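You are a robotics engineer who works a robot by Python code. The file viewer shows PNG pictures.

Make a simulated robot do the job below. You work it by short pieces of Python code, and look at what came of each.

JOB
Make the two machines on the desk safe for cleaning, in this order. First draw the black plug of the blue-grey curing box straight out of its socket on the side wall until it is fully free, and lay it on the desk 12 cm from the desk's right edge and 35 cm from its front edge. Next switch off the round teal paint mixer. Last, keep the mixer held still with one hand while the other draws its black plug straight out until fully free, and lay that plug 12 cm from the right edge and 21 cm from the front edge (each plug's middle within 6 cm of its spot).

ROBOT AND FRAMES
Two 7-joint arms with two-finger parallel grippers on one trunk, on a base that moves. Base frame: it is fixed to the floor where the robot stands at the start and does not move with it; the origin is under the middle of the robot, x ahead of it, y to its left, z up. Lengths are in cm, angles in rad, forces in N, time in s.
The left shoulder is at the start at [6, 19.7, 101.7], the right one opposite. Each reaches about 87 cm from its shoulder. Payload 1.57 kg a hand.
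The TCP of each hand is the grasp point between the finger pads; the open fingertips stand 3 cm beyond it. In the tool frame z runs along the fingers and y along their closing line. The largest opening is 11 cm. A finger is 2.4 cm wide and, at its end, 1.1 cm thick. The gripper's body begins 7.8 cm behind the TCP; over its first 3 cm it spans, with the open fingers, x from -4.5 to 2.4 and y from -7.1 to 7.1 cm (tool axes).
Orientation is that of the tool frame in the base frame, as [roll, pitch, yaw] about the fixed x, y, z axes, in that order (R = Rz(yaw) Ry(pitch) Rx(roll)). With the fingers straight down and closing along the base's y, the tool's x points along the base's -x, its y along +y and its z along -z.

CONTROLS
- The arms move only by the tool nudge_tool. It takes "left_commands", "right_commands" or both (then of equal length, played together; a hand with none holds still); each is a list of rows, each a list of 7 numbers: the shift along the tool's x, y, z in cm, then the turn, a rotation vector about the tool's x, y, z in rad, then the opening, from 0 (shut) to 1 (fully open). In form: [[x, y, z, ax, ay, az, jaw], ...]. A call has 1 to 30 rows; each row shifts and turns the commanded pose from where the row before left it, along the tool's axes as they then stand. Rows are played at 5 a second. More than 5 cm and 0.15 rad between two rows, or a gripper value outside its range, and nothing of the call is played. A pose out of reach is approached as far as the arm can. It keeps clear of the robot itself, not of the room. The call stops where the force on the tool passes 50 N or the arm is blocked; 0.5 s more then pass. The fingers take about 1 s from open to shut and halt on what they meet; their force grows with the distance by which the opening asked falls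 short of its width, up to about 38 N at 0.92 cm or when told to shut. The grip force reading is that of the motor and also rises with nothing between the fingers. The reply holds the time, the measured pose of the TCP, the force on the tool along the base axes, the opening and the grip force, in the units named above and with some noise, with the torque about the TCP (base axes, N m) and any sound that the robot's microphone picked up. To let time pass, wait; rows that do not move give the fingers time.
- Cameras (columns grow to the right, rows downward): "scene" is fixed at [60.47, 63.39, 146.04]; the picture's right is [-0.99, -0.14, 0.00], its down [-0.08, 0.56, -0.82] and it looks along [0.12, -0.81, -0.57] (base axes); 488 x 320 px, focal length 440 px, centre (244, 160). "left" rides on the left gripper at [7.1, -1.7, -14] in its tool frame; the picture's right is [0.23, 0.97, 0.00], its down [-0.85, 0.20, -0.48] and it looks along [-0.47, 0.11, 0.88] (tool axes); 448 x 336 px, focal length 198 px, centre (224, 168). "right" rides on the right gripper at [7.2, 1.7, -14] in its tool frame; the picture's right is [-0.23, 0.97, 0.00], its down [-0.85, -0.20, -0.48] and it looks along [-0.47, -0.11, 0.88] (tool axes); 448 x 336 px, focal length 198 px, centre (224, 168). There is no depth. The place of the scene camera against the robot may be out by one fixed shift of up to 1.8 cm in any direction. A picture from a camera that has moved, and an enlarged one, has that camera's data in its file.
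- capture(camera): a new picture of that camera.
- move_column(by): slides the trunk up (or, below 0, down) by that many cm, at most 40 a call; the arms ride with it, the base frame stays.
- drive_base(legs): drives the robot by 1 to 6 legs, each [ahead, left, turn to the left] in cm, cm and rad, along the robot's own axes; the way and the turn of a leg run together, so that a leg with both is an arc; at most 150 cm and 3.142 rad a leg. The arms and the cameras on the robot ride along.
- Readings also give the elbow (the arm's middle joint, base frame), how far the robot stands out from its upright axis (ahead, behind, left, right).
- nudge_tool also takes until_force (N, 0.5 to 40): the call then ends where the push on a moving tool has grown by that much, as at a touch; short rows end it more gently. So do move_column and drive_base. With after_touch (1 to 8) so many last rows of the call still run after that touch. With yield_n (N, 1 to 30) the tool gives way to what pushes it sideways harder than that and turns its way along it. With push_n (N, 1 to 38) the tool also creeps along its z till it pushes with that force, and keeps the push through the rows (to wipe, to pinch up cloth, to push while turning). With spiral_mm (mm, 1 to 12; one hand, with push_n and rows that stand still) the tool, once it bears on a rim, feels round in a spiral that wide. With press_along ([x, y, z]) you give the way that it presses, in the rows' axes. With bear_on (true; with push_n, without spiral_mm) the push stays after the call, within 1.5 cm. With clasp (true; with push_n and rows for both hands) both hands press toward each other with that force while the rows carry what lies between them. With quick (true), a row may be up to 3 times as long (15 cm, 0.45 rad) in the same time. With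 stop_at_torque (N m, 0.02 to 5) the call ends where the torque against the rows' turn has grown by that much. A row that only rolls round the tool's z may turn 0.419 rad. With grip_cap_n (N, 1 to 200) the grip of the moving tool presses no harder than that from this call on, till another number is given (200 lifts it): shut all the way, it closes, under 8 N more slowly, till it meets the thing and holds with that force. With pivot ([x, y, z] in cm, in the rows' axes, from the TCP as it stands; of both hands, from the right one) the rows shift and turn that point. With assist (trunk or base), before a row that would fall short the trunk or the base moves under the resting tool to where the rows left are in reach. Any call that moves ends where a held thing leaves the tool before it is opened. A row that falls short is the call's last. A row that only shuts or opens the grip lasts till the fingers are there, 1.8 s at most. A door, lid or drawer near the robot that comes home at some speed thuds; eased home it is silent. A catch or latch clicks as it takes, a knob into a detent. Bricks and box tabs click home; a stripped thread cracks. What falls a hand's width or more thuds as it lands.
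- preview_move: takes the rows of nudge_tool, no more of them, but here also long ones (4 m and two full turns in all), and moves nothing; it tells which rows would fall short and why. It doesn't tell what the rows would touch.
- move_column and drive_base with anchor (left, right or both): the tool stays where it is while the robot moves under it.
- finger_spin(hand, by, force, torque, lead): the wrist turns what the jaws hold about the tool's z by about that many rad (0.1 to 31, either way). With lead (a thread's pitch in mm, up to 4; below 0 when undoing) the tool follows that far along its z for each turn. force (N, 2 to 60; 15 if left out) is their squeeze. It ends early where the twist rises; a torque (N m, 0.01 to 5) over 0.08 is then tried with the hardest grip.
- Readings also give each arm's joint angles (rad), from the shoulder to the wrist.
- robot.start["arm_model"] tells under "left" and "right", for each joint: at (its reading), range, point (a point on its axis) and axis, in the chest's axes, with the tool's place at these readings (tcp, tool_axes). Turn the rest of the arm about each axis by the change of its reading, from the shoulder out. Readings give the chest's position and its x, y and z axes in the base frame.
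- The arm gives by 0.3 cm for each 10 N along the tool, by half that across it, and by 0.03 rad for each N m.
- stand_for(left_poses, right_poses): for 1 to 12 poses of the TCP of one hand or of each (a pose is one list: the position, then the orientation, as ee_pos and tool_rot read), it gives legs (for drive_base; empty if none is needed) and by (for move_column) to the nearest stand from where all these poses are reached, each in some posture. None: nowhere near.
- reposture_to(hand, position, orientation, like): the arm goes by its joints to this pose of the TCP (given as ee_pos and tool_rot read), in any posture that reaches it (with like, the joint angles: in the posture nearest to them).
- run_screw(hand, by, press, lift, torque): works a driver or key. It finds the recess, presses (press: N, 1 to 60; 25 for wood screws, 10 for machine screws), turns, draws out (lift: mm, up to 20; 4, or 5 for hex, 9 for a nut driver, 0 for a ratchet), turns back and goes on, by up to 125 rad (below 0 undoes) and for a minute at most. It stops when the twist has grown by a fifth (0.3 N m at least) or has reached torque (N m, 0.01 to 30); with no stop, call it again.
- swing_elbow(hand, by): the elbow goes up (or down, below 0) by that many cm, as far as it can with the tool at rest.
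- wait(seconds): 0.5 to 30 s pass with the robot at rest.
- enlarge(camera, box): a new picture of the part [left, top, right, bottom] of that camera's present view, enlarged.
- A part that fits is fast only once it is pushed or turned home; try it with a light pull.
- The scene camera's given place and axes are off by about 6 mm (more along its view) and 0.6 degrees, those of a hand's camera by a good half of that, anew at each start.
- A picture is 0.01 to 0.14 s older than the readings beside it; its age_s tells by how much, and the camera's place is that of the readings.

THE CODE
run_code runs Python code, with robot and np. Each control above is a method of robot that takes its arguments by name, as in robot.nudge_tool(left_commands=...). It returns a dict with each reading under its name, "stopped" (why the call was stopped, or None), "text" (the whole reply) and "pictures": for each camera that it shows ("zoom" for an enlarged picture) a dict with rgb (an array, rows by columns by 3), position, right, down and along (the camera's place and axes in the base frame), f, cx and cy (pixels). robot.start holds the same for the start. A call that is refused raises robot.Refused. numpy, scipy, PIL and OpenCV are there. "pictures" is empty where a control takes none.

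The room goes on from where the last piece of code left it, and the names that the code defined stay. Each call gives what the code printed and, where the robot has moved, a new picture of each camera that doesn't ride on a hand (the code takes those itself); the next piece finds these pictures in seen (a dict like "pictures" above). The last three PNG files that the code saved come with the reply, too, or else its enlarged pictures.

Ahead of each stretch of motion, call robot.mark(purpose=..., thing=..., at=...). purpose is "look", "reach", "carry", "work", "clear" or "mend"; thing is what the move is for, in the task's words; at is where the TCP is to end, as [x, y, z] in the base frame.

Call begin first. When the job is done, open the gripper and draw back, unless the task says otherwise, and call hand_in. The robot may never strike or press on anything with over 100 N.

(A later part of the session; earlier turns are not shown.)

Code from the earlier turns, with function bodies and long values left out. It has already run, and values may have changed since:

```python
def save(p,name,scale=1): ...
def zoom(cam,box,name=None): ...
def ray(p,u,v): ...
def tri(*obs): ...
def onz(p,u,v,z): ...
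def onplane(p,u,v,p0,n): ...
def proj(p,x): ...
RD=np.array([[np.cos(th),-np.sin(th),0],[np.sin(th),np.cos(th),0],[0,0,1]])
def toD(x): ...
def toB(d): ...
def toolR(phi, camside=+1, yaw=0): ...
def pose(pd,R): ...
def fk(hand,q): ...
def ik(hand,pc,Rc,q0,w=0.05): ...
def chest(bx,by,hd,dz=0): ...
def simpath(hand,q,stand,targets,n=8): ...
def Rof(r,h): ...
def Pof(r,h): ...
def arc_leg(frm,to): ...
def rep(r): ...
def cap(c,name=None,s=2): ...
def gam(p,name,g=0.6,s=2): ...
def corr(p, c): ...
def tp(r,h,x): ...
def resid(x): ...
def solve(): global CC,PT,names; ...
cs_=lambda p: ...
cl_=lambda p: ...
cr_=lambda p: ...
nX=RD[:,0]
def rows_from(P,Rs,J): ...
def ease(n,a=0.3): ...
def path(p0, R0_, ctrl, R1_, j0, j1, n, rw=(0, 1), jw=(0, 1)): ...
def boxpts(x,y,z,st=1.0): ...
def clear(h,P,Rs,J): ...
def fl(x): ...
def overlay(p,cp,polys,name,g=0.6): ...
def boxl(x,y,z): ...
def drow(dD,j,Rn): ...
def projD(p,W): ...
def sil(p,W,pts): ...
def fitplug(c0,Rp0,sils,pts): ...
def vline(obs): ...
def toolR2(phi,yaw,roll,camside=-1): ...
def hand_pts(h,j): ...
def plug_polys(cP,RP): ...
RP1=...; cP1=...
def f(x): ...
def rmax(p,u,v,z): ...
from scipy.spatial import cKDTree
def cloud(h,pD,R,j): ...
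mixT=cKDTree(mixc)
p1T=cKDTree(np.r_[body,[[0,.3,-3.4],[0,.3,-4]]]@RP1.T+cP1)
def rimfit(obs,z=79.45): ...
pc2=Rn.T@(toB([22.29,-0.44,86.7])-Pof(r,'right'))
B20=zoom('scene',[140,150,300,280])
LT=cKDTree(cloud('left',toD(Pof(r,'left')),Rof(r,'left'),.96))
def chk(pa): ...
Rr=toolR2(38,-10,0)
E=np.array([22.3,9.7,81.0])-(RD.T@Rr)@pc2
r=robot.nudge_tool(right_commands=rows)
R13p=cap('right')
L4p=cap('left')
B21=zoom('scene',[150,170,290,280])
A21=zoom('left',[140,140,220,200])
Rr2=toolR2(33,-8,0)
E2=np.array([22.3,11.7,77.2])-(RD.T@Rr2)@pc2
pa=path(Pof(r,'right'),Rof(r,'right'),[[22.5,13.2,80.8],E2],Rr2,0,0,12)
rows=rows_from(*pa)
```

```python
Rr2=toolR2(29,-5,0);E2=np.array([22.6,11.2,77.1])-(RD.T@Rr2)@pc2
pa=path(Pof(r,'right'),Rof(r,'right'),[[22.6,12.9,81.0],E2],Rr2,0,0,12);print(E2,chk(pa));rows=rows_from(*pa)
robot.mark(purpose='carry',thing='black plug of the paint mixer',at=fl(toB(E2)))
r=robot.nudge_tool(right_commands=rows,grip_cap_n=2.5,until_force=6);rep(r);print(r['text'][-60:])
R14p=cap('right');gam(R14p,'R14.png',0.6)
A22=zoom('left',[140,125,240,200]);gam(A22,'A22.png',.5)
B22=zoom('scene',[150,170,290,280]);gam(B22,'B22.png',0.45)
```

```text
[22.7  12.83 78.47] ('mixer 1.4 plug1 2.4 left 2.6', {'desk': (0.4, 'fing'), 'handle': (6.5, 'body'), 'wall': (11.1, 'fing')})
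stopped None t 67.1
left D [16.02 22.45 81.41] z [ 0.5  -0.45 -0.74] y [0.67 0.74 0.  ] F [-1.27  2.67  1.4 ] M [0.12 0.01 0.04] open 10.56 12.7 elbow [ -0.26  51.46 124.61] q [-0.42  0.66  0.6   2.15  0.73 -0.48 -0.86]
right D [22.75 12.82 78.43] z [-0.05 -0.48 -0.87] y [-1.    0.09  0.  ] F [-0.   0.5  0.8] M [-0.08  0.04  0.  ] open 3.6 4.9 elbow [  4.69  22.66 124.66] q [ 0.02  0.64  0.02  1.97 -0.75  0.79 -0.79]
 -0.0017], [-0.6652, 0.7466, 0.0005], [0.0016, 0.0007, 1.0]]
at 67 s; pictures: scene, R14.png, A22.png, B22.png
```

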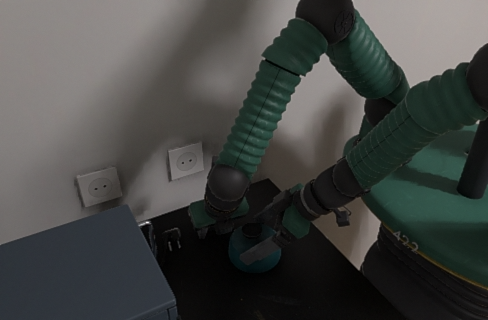

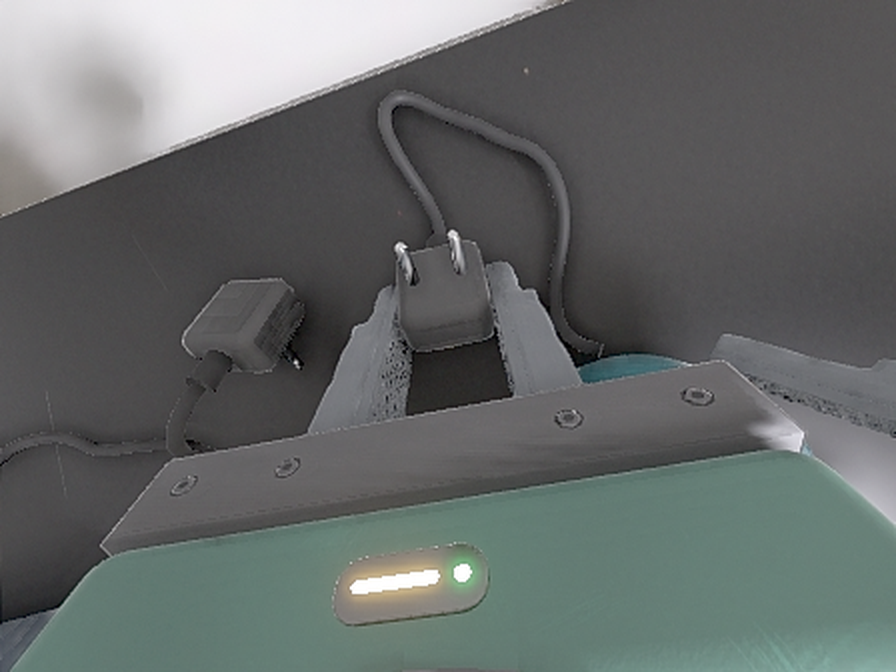

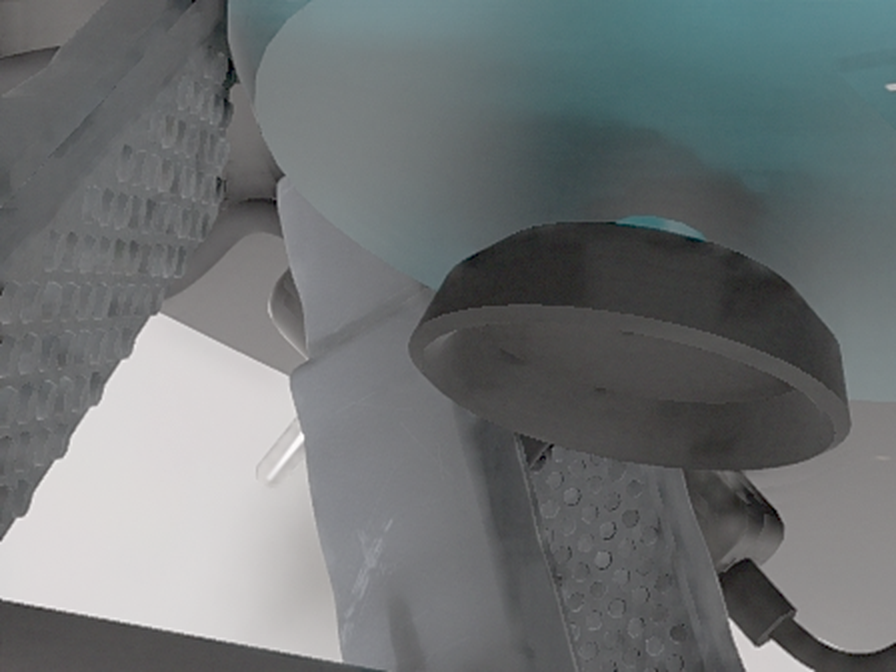

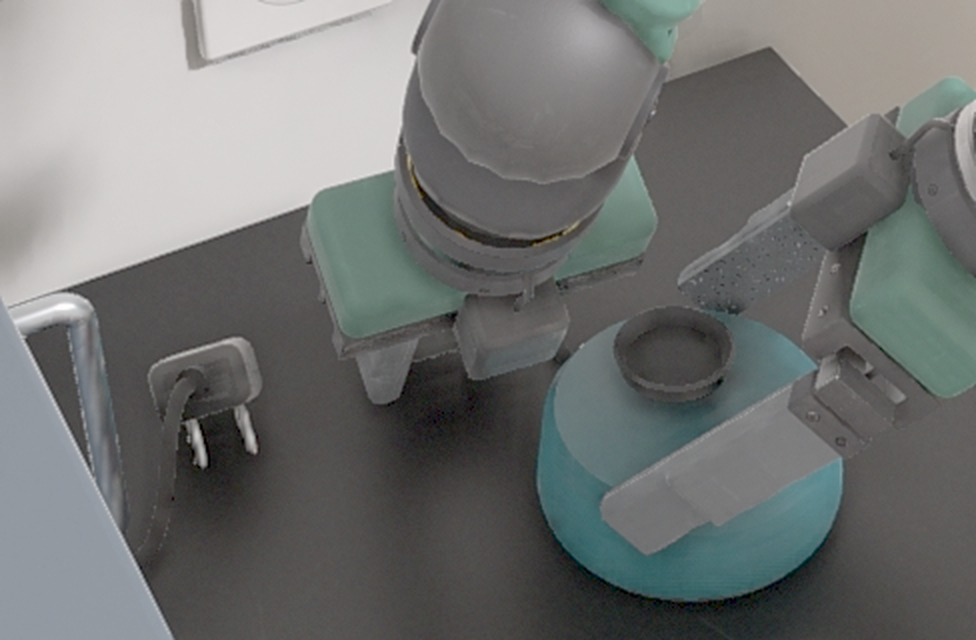

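```python
robot.mark(purpose='clear',thing='black plug of the paint mixer',at=fl(Pof(r,'right')))
r=robot.nudge_tool(right_commands=[[0,0,0,0,0,0,j/11] for j in (3.95,4.4,5.5)]);rep(r);print(r['text'][-60:])
R15p=cap('right');gam(R15p,'R15.png',0.6)
A23=zoom('right',[160,90,300,195]);gam(A23,'A23.png',0.6)
```

```text
stopped None t 68.3
left D [16.02 22.45 81.41] z [ 0.5  -0.45 -0.74] y [0.67 0.74 0.  ] F [-3.11  2.53  1.6 ] M [ 0.14 -0.    0.03] open 10.56 13.2 elbow [ -0.26  51.46 124.61] q [-0.42  0.66  0.6   2.15  0.73 -0.48 -0.86]
right D [22.75 12.88 78.36] z [-0.05 -0.47 -0.88] y [-1.    0.09  0.  ] F [ 0.81  0.77 -0.3 ] M [-0.04  0.   -0.05] open 5.55 0.0 elbow [  5.18  22.65 124.72] q [ 0.02  0.64  0.02  1.97 -0.75  0.78 -0.79]
 -0.0017], [-0.6652, 0.7466, 0.0006], [0.0017, 0.0007, 1.0]]
at 68 s; pictures: scene, R15.png, A23.png
```

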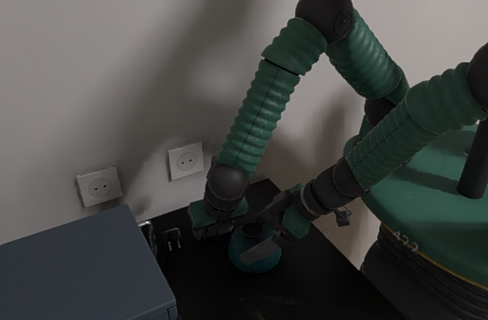

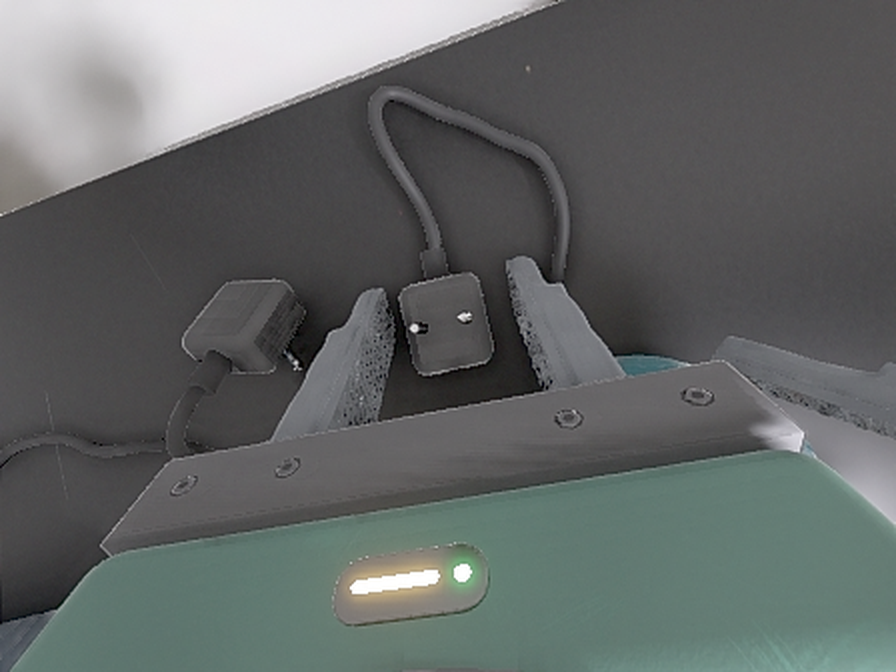

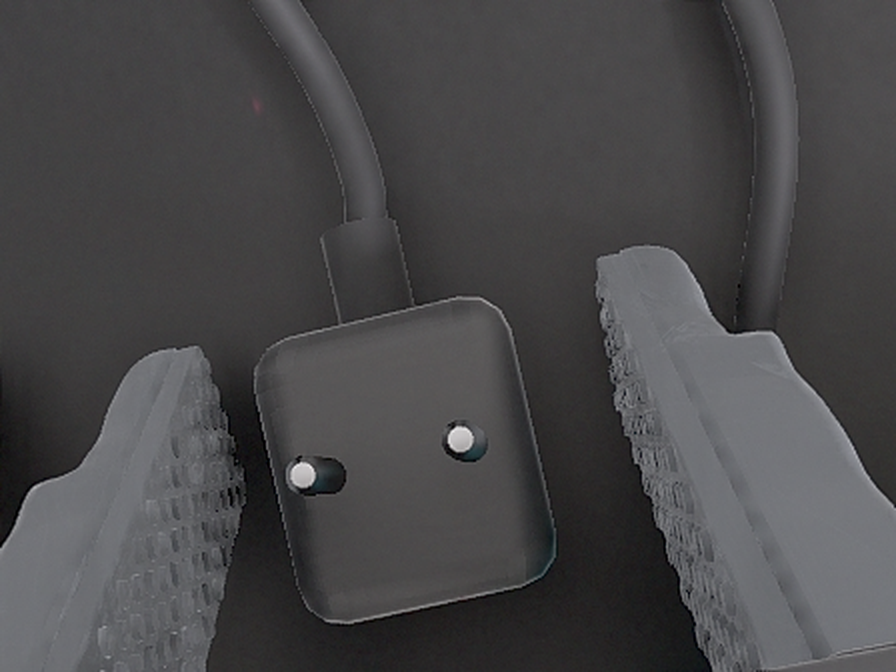

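```python
print('plug2',toD(onz(cr_(A23),400/2,460/2,77.1)))
pL=toD(Pof(r,'left'));pR=toD(Pof(r,'right'))
eL=pL+[-2,8,18];eR=pR+[-2,1,20]
paL=path(Pof(r,'left'),Rof(r,'left'),[pL+[0,0,10],eL],Rof(r,'left'),1,1,12)
paR=path(Pof(r,'right'),Rof(r,'right'),[pR+[0,0,10],eR],Rof(r,'right'),.5,1,12,jw=(.4,1))
print(clear('right',*paR),clear('left',*paL))
print('between',min(cKDTree(cloud('left',toD(paL[0][i]),paL[1][i],1)).query(cloud('right',toD(paR[0][i]),paR[1][i],paR[2][i]))[0].min() for i in range(13)))
rowsL=[[0,0,0,0,0,0,1]]+rows_from(*paL);rowsR=[[0,0,0,0,0,0,.5]]+rows_from(*paR)
pv=robot.preview_move(left_commands=rowsL,right_commands=rowsR)['text'];print(pv)
assert 'every row' in pv
robot.mark(purpose='clear',thing='paint mixer and its black plug',at=fl(toB(eR)))
r=robot.nudge_tool(left_commands=rowsL,right_commands=rowsR,grip_cap_n=200);rep(r);print(r['text'][-60:])
R16p=cap('right');gam(R16p,'R16.png',0.6)
L5p=cap('left');gam(L5p,'L5.png',0.6)
B23=zoom('scene',[140,175,300,285]);gam(B23,'B23.png',0.45)
```

```text
plug2 [23.1  12.42 77.1 ]
{'wall': (12.6, 'fing'), 'plate1': (16.4, 'fing'), 'plate2': (11.7, 'fing'), 'box': (10.0, 'body'), 'handle': (6.9, 'body'), 'desk': (0.2, 'fing'), 'pot': (19.8, 'body'), 'plug2': (9.6, 'fing'), 'mixer': (0.0, 'fing')} {'wall': (18.1, 'fing'), 'plate1': (29.6, 'fing'), 'plate2': (17.7, 'fing'), 'box': (18.0, 'fing'), 'handle': (15.0, 'fing'), 'desk': (3.5, 'fing'), 'pot': (14.6, 'fing'), 'plug2': (16.3, 'fing'), 'mixer': (0.0, 'fing')}
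between 3.538333933595105
every row is in reach
stopped None t 72.5
left D [14.04 30.28 99.35] z [ 0.51 -0.46 -0.73] y [0.67 0.74 0.  ] F [ 0.43 -0.94  0.7 ] M [ 0.03 -0.05  0.04] open 10.99 0.0 elbow [-13.66  64.21 132.11] q [ 0.93  0.25  1.86  2.27  2.16 -0.3  -2.27]
right D [20.79 13.98 98.38] z [-0.05 -0.48 -0.88] y [-1.    0.09  0.  ] F [-0.   0.5 -0.3] M [-0.01  0.01 -0.02] open 10.76 0.1 elbow [ -6.89  21.67 131.66] q [ 0.06  0.19  0.1   1.88 -0.53  1.25 -1.13]
 -0.0017], [-0.6652, 0.7466, 0.0004], [0.0015, 0.0008, 1.0]]
at 73 s; pictures: scene, R16.png, L5.png, B23.png
```

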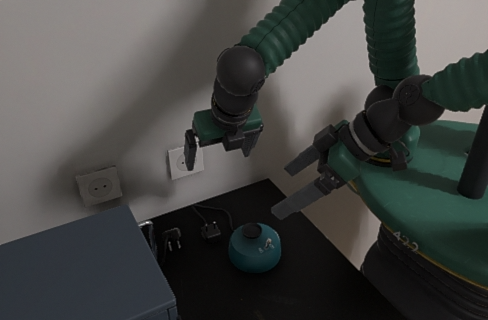

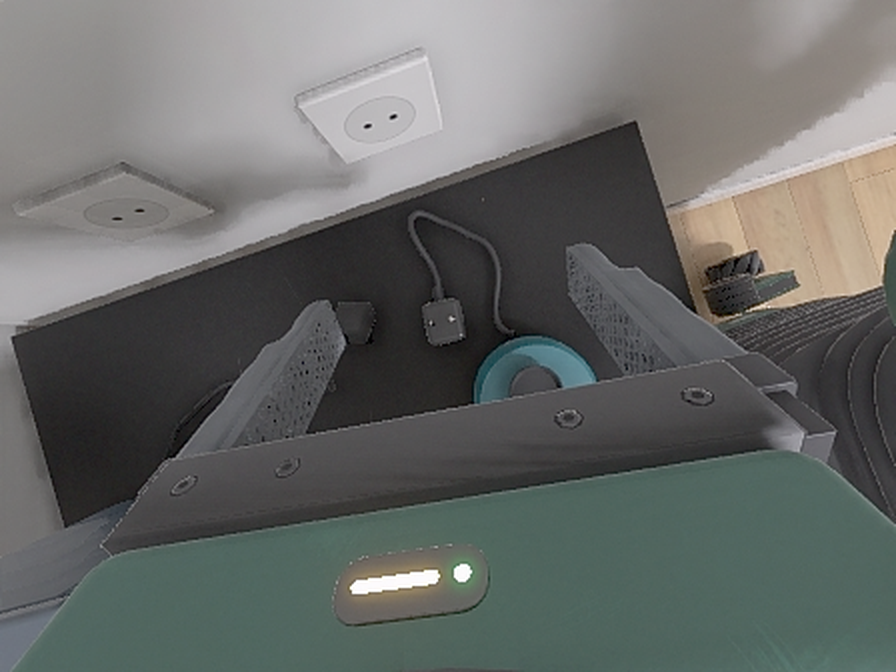

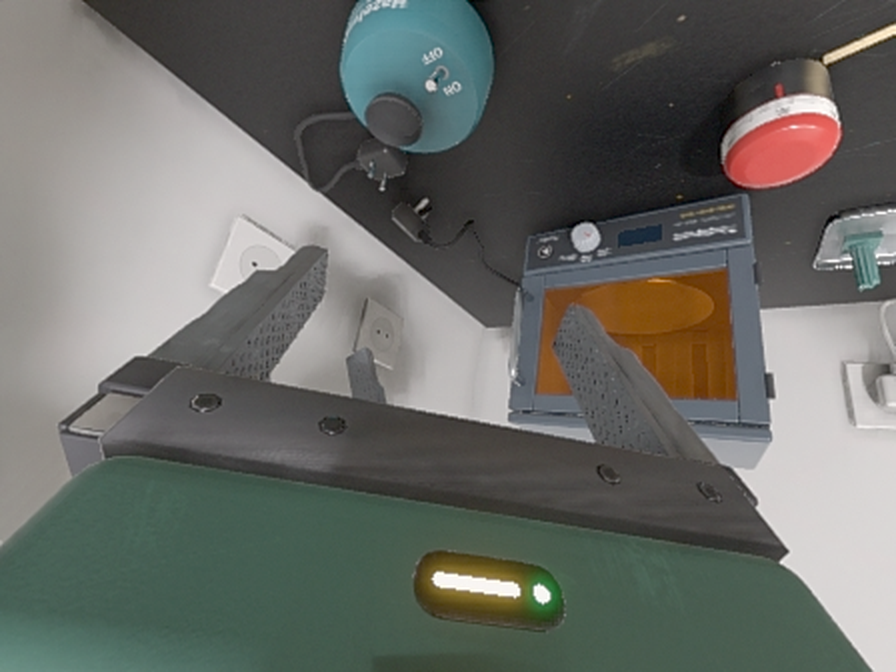

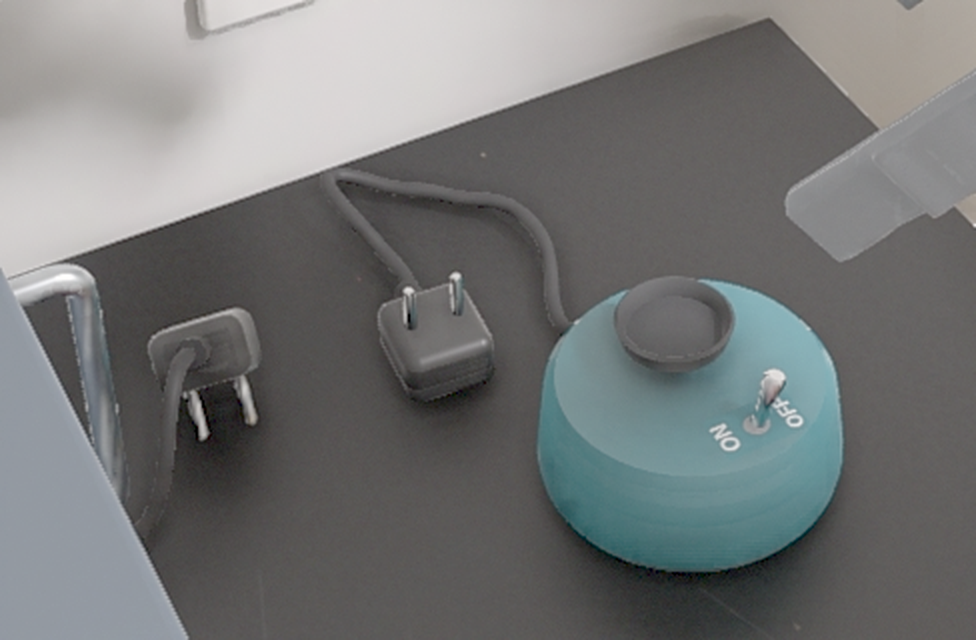

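```python
cn=toD(onz(cs_(B23),770/2,18/2,74.8));cn2=toD(onz(cr_(R16p),637/2,121/2,74.8));print('corner',cn,cn2,'edge',toD(onz(cs_(B23),10/2,275/2,74.8)),toD(onz(cr_(R16p),12/2,338/2,74.8)),'front',toD(onz(cr_(R16p),697/2,312/2,74.8)))
x,e=tri((cs_(B23),434/2,318/2),(cr_(R16p),443/2,322/2));p2=toD(x);print('plug2 top',p2,e,np.linalg.norm(p2[:2]-cn2[:2]-[21,12]))
print('plug1 prongs',toD(onz(cs_(B23),204/2,437/2,75.0)),toD(onz(cs_(B23),252/2,421/2,75.3)),'centre',cP1,np.linalg.norm(cP1[:2]-cn2[:2]-[35,12]))
print('mixer ON label',toD(onz(cs_(B23),731/2,444/2,79.45)))
A24=zoom('left',[165,60,255,130]);overlay(A24,cl_(A24),plug_polys(cP1,RP1),'A24.png',.5)
B24=zoom('scene',[150,215,205,260]);overlay(B24,cs_(B24),plug_polys(cP1,RP1),'B24.png',.4)
```

```text
corner [ 0.35 -0.3  74.8 ] [ 0.2  -0.45 74.8 ] edge [36.09 -0.28 74.8 ] [70.29  0.   74.8 ] front [ 0.19 18.41 74.8 ]
plug2 top [23.02 12.54 77.3 ] [0.04, 0.04] 2.0730474795436264
plug1 prongs [32.33 12.01 75.  ] [30.53 12.39 75.3 ] centre [31.33 10.25 77.37] 4.082864366862524
mixer ON label [17.28 25.31 79.45]
at 73 s; pictures: A24.png, B24.png
```

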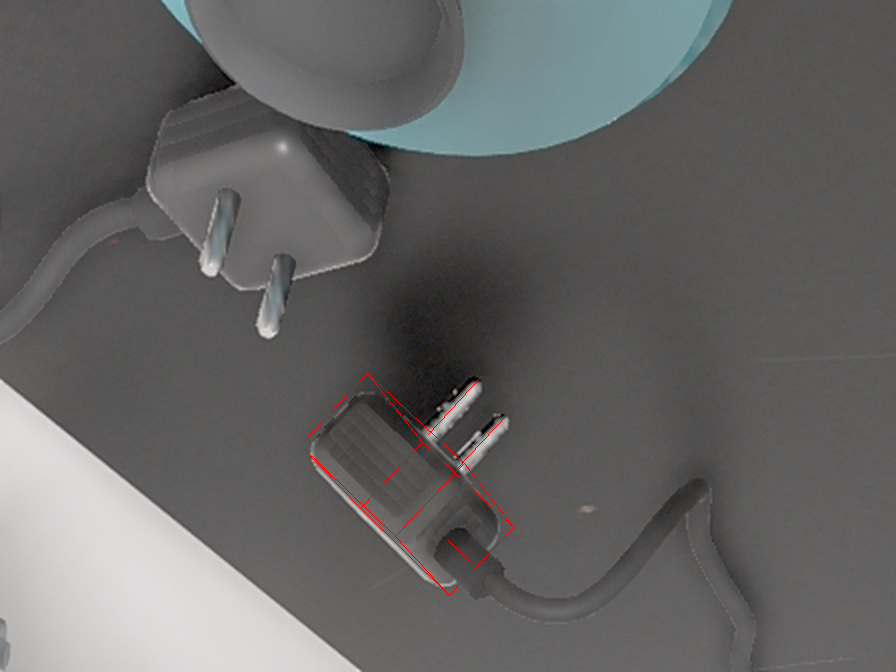

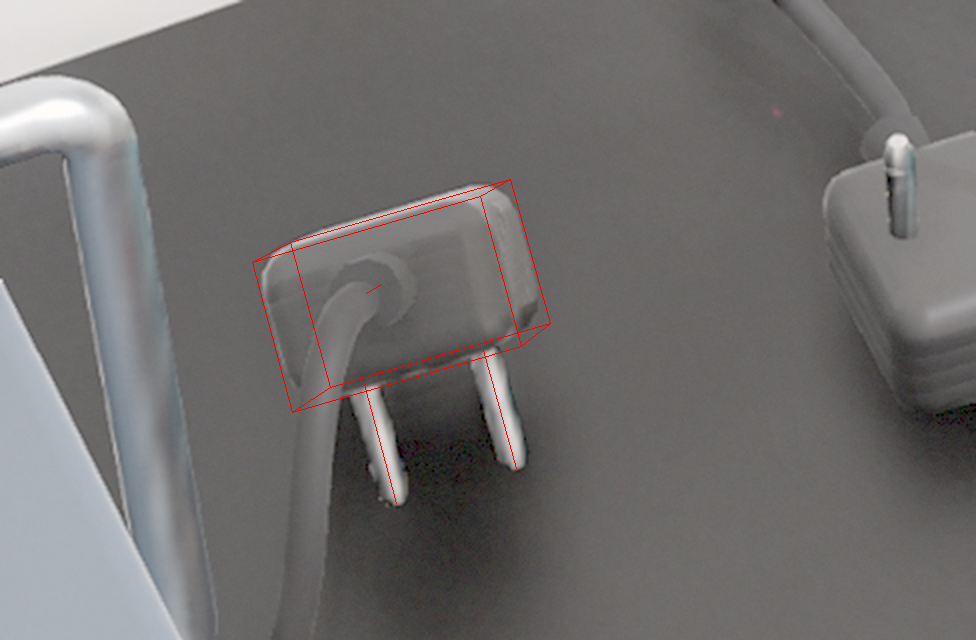

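Request:
hand_in()

```text
Handed in.
```

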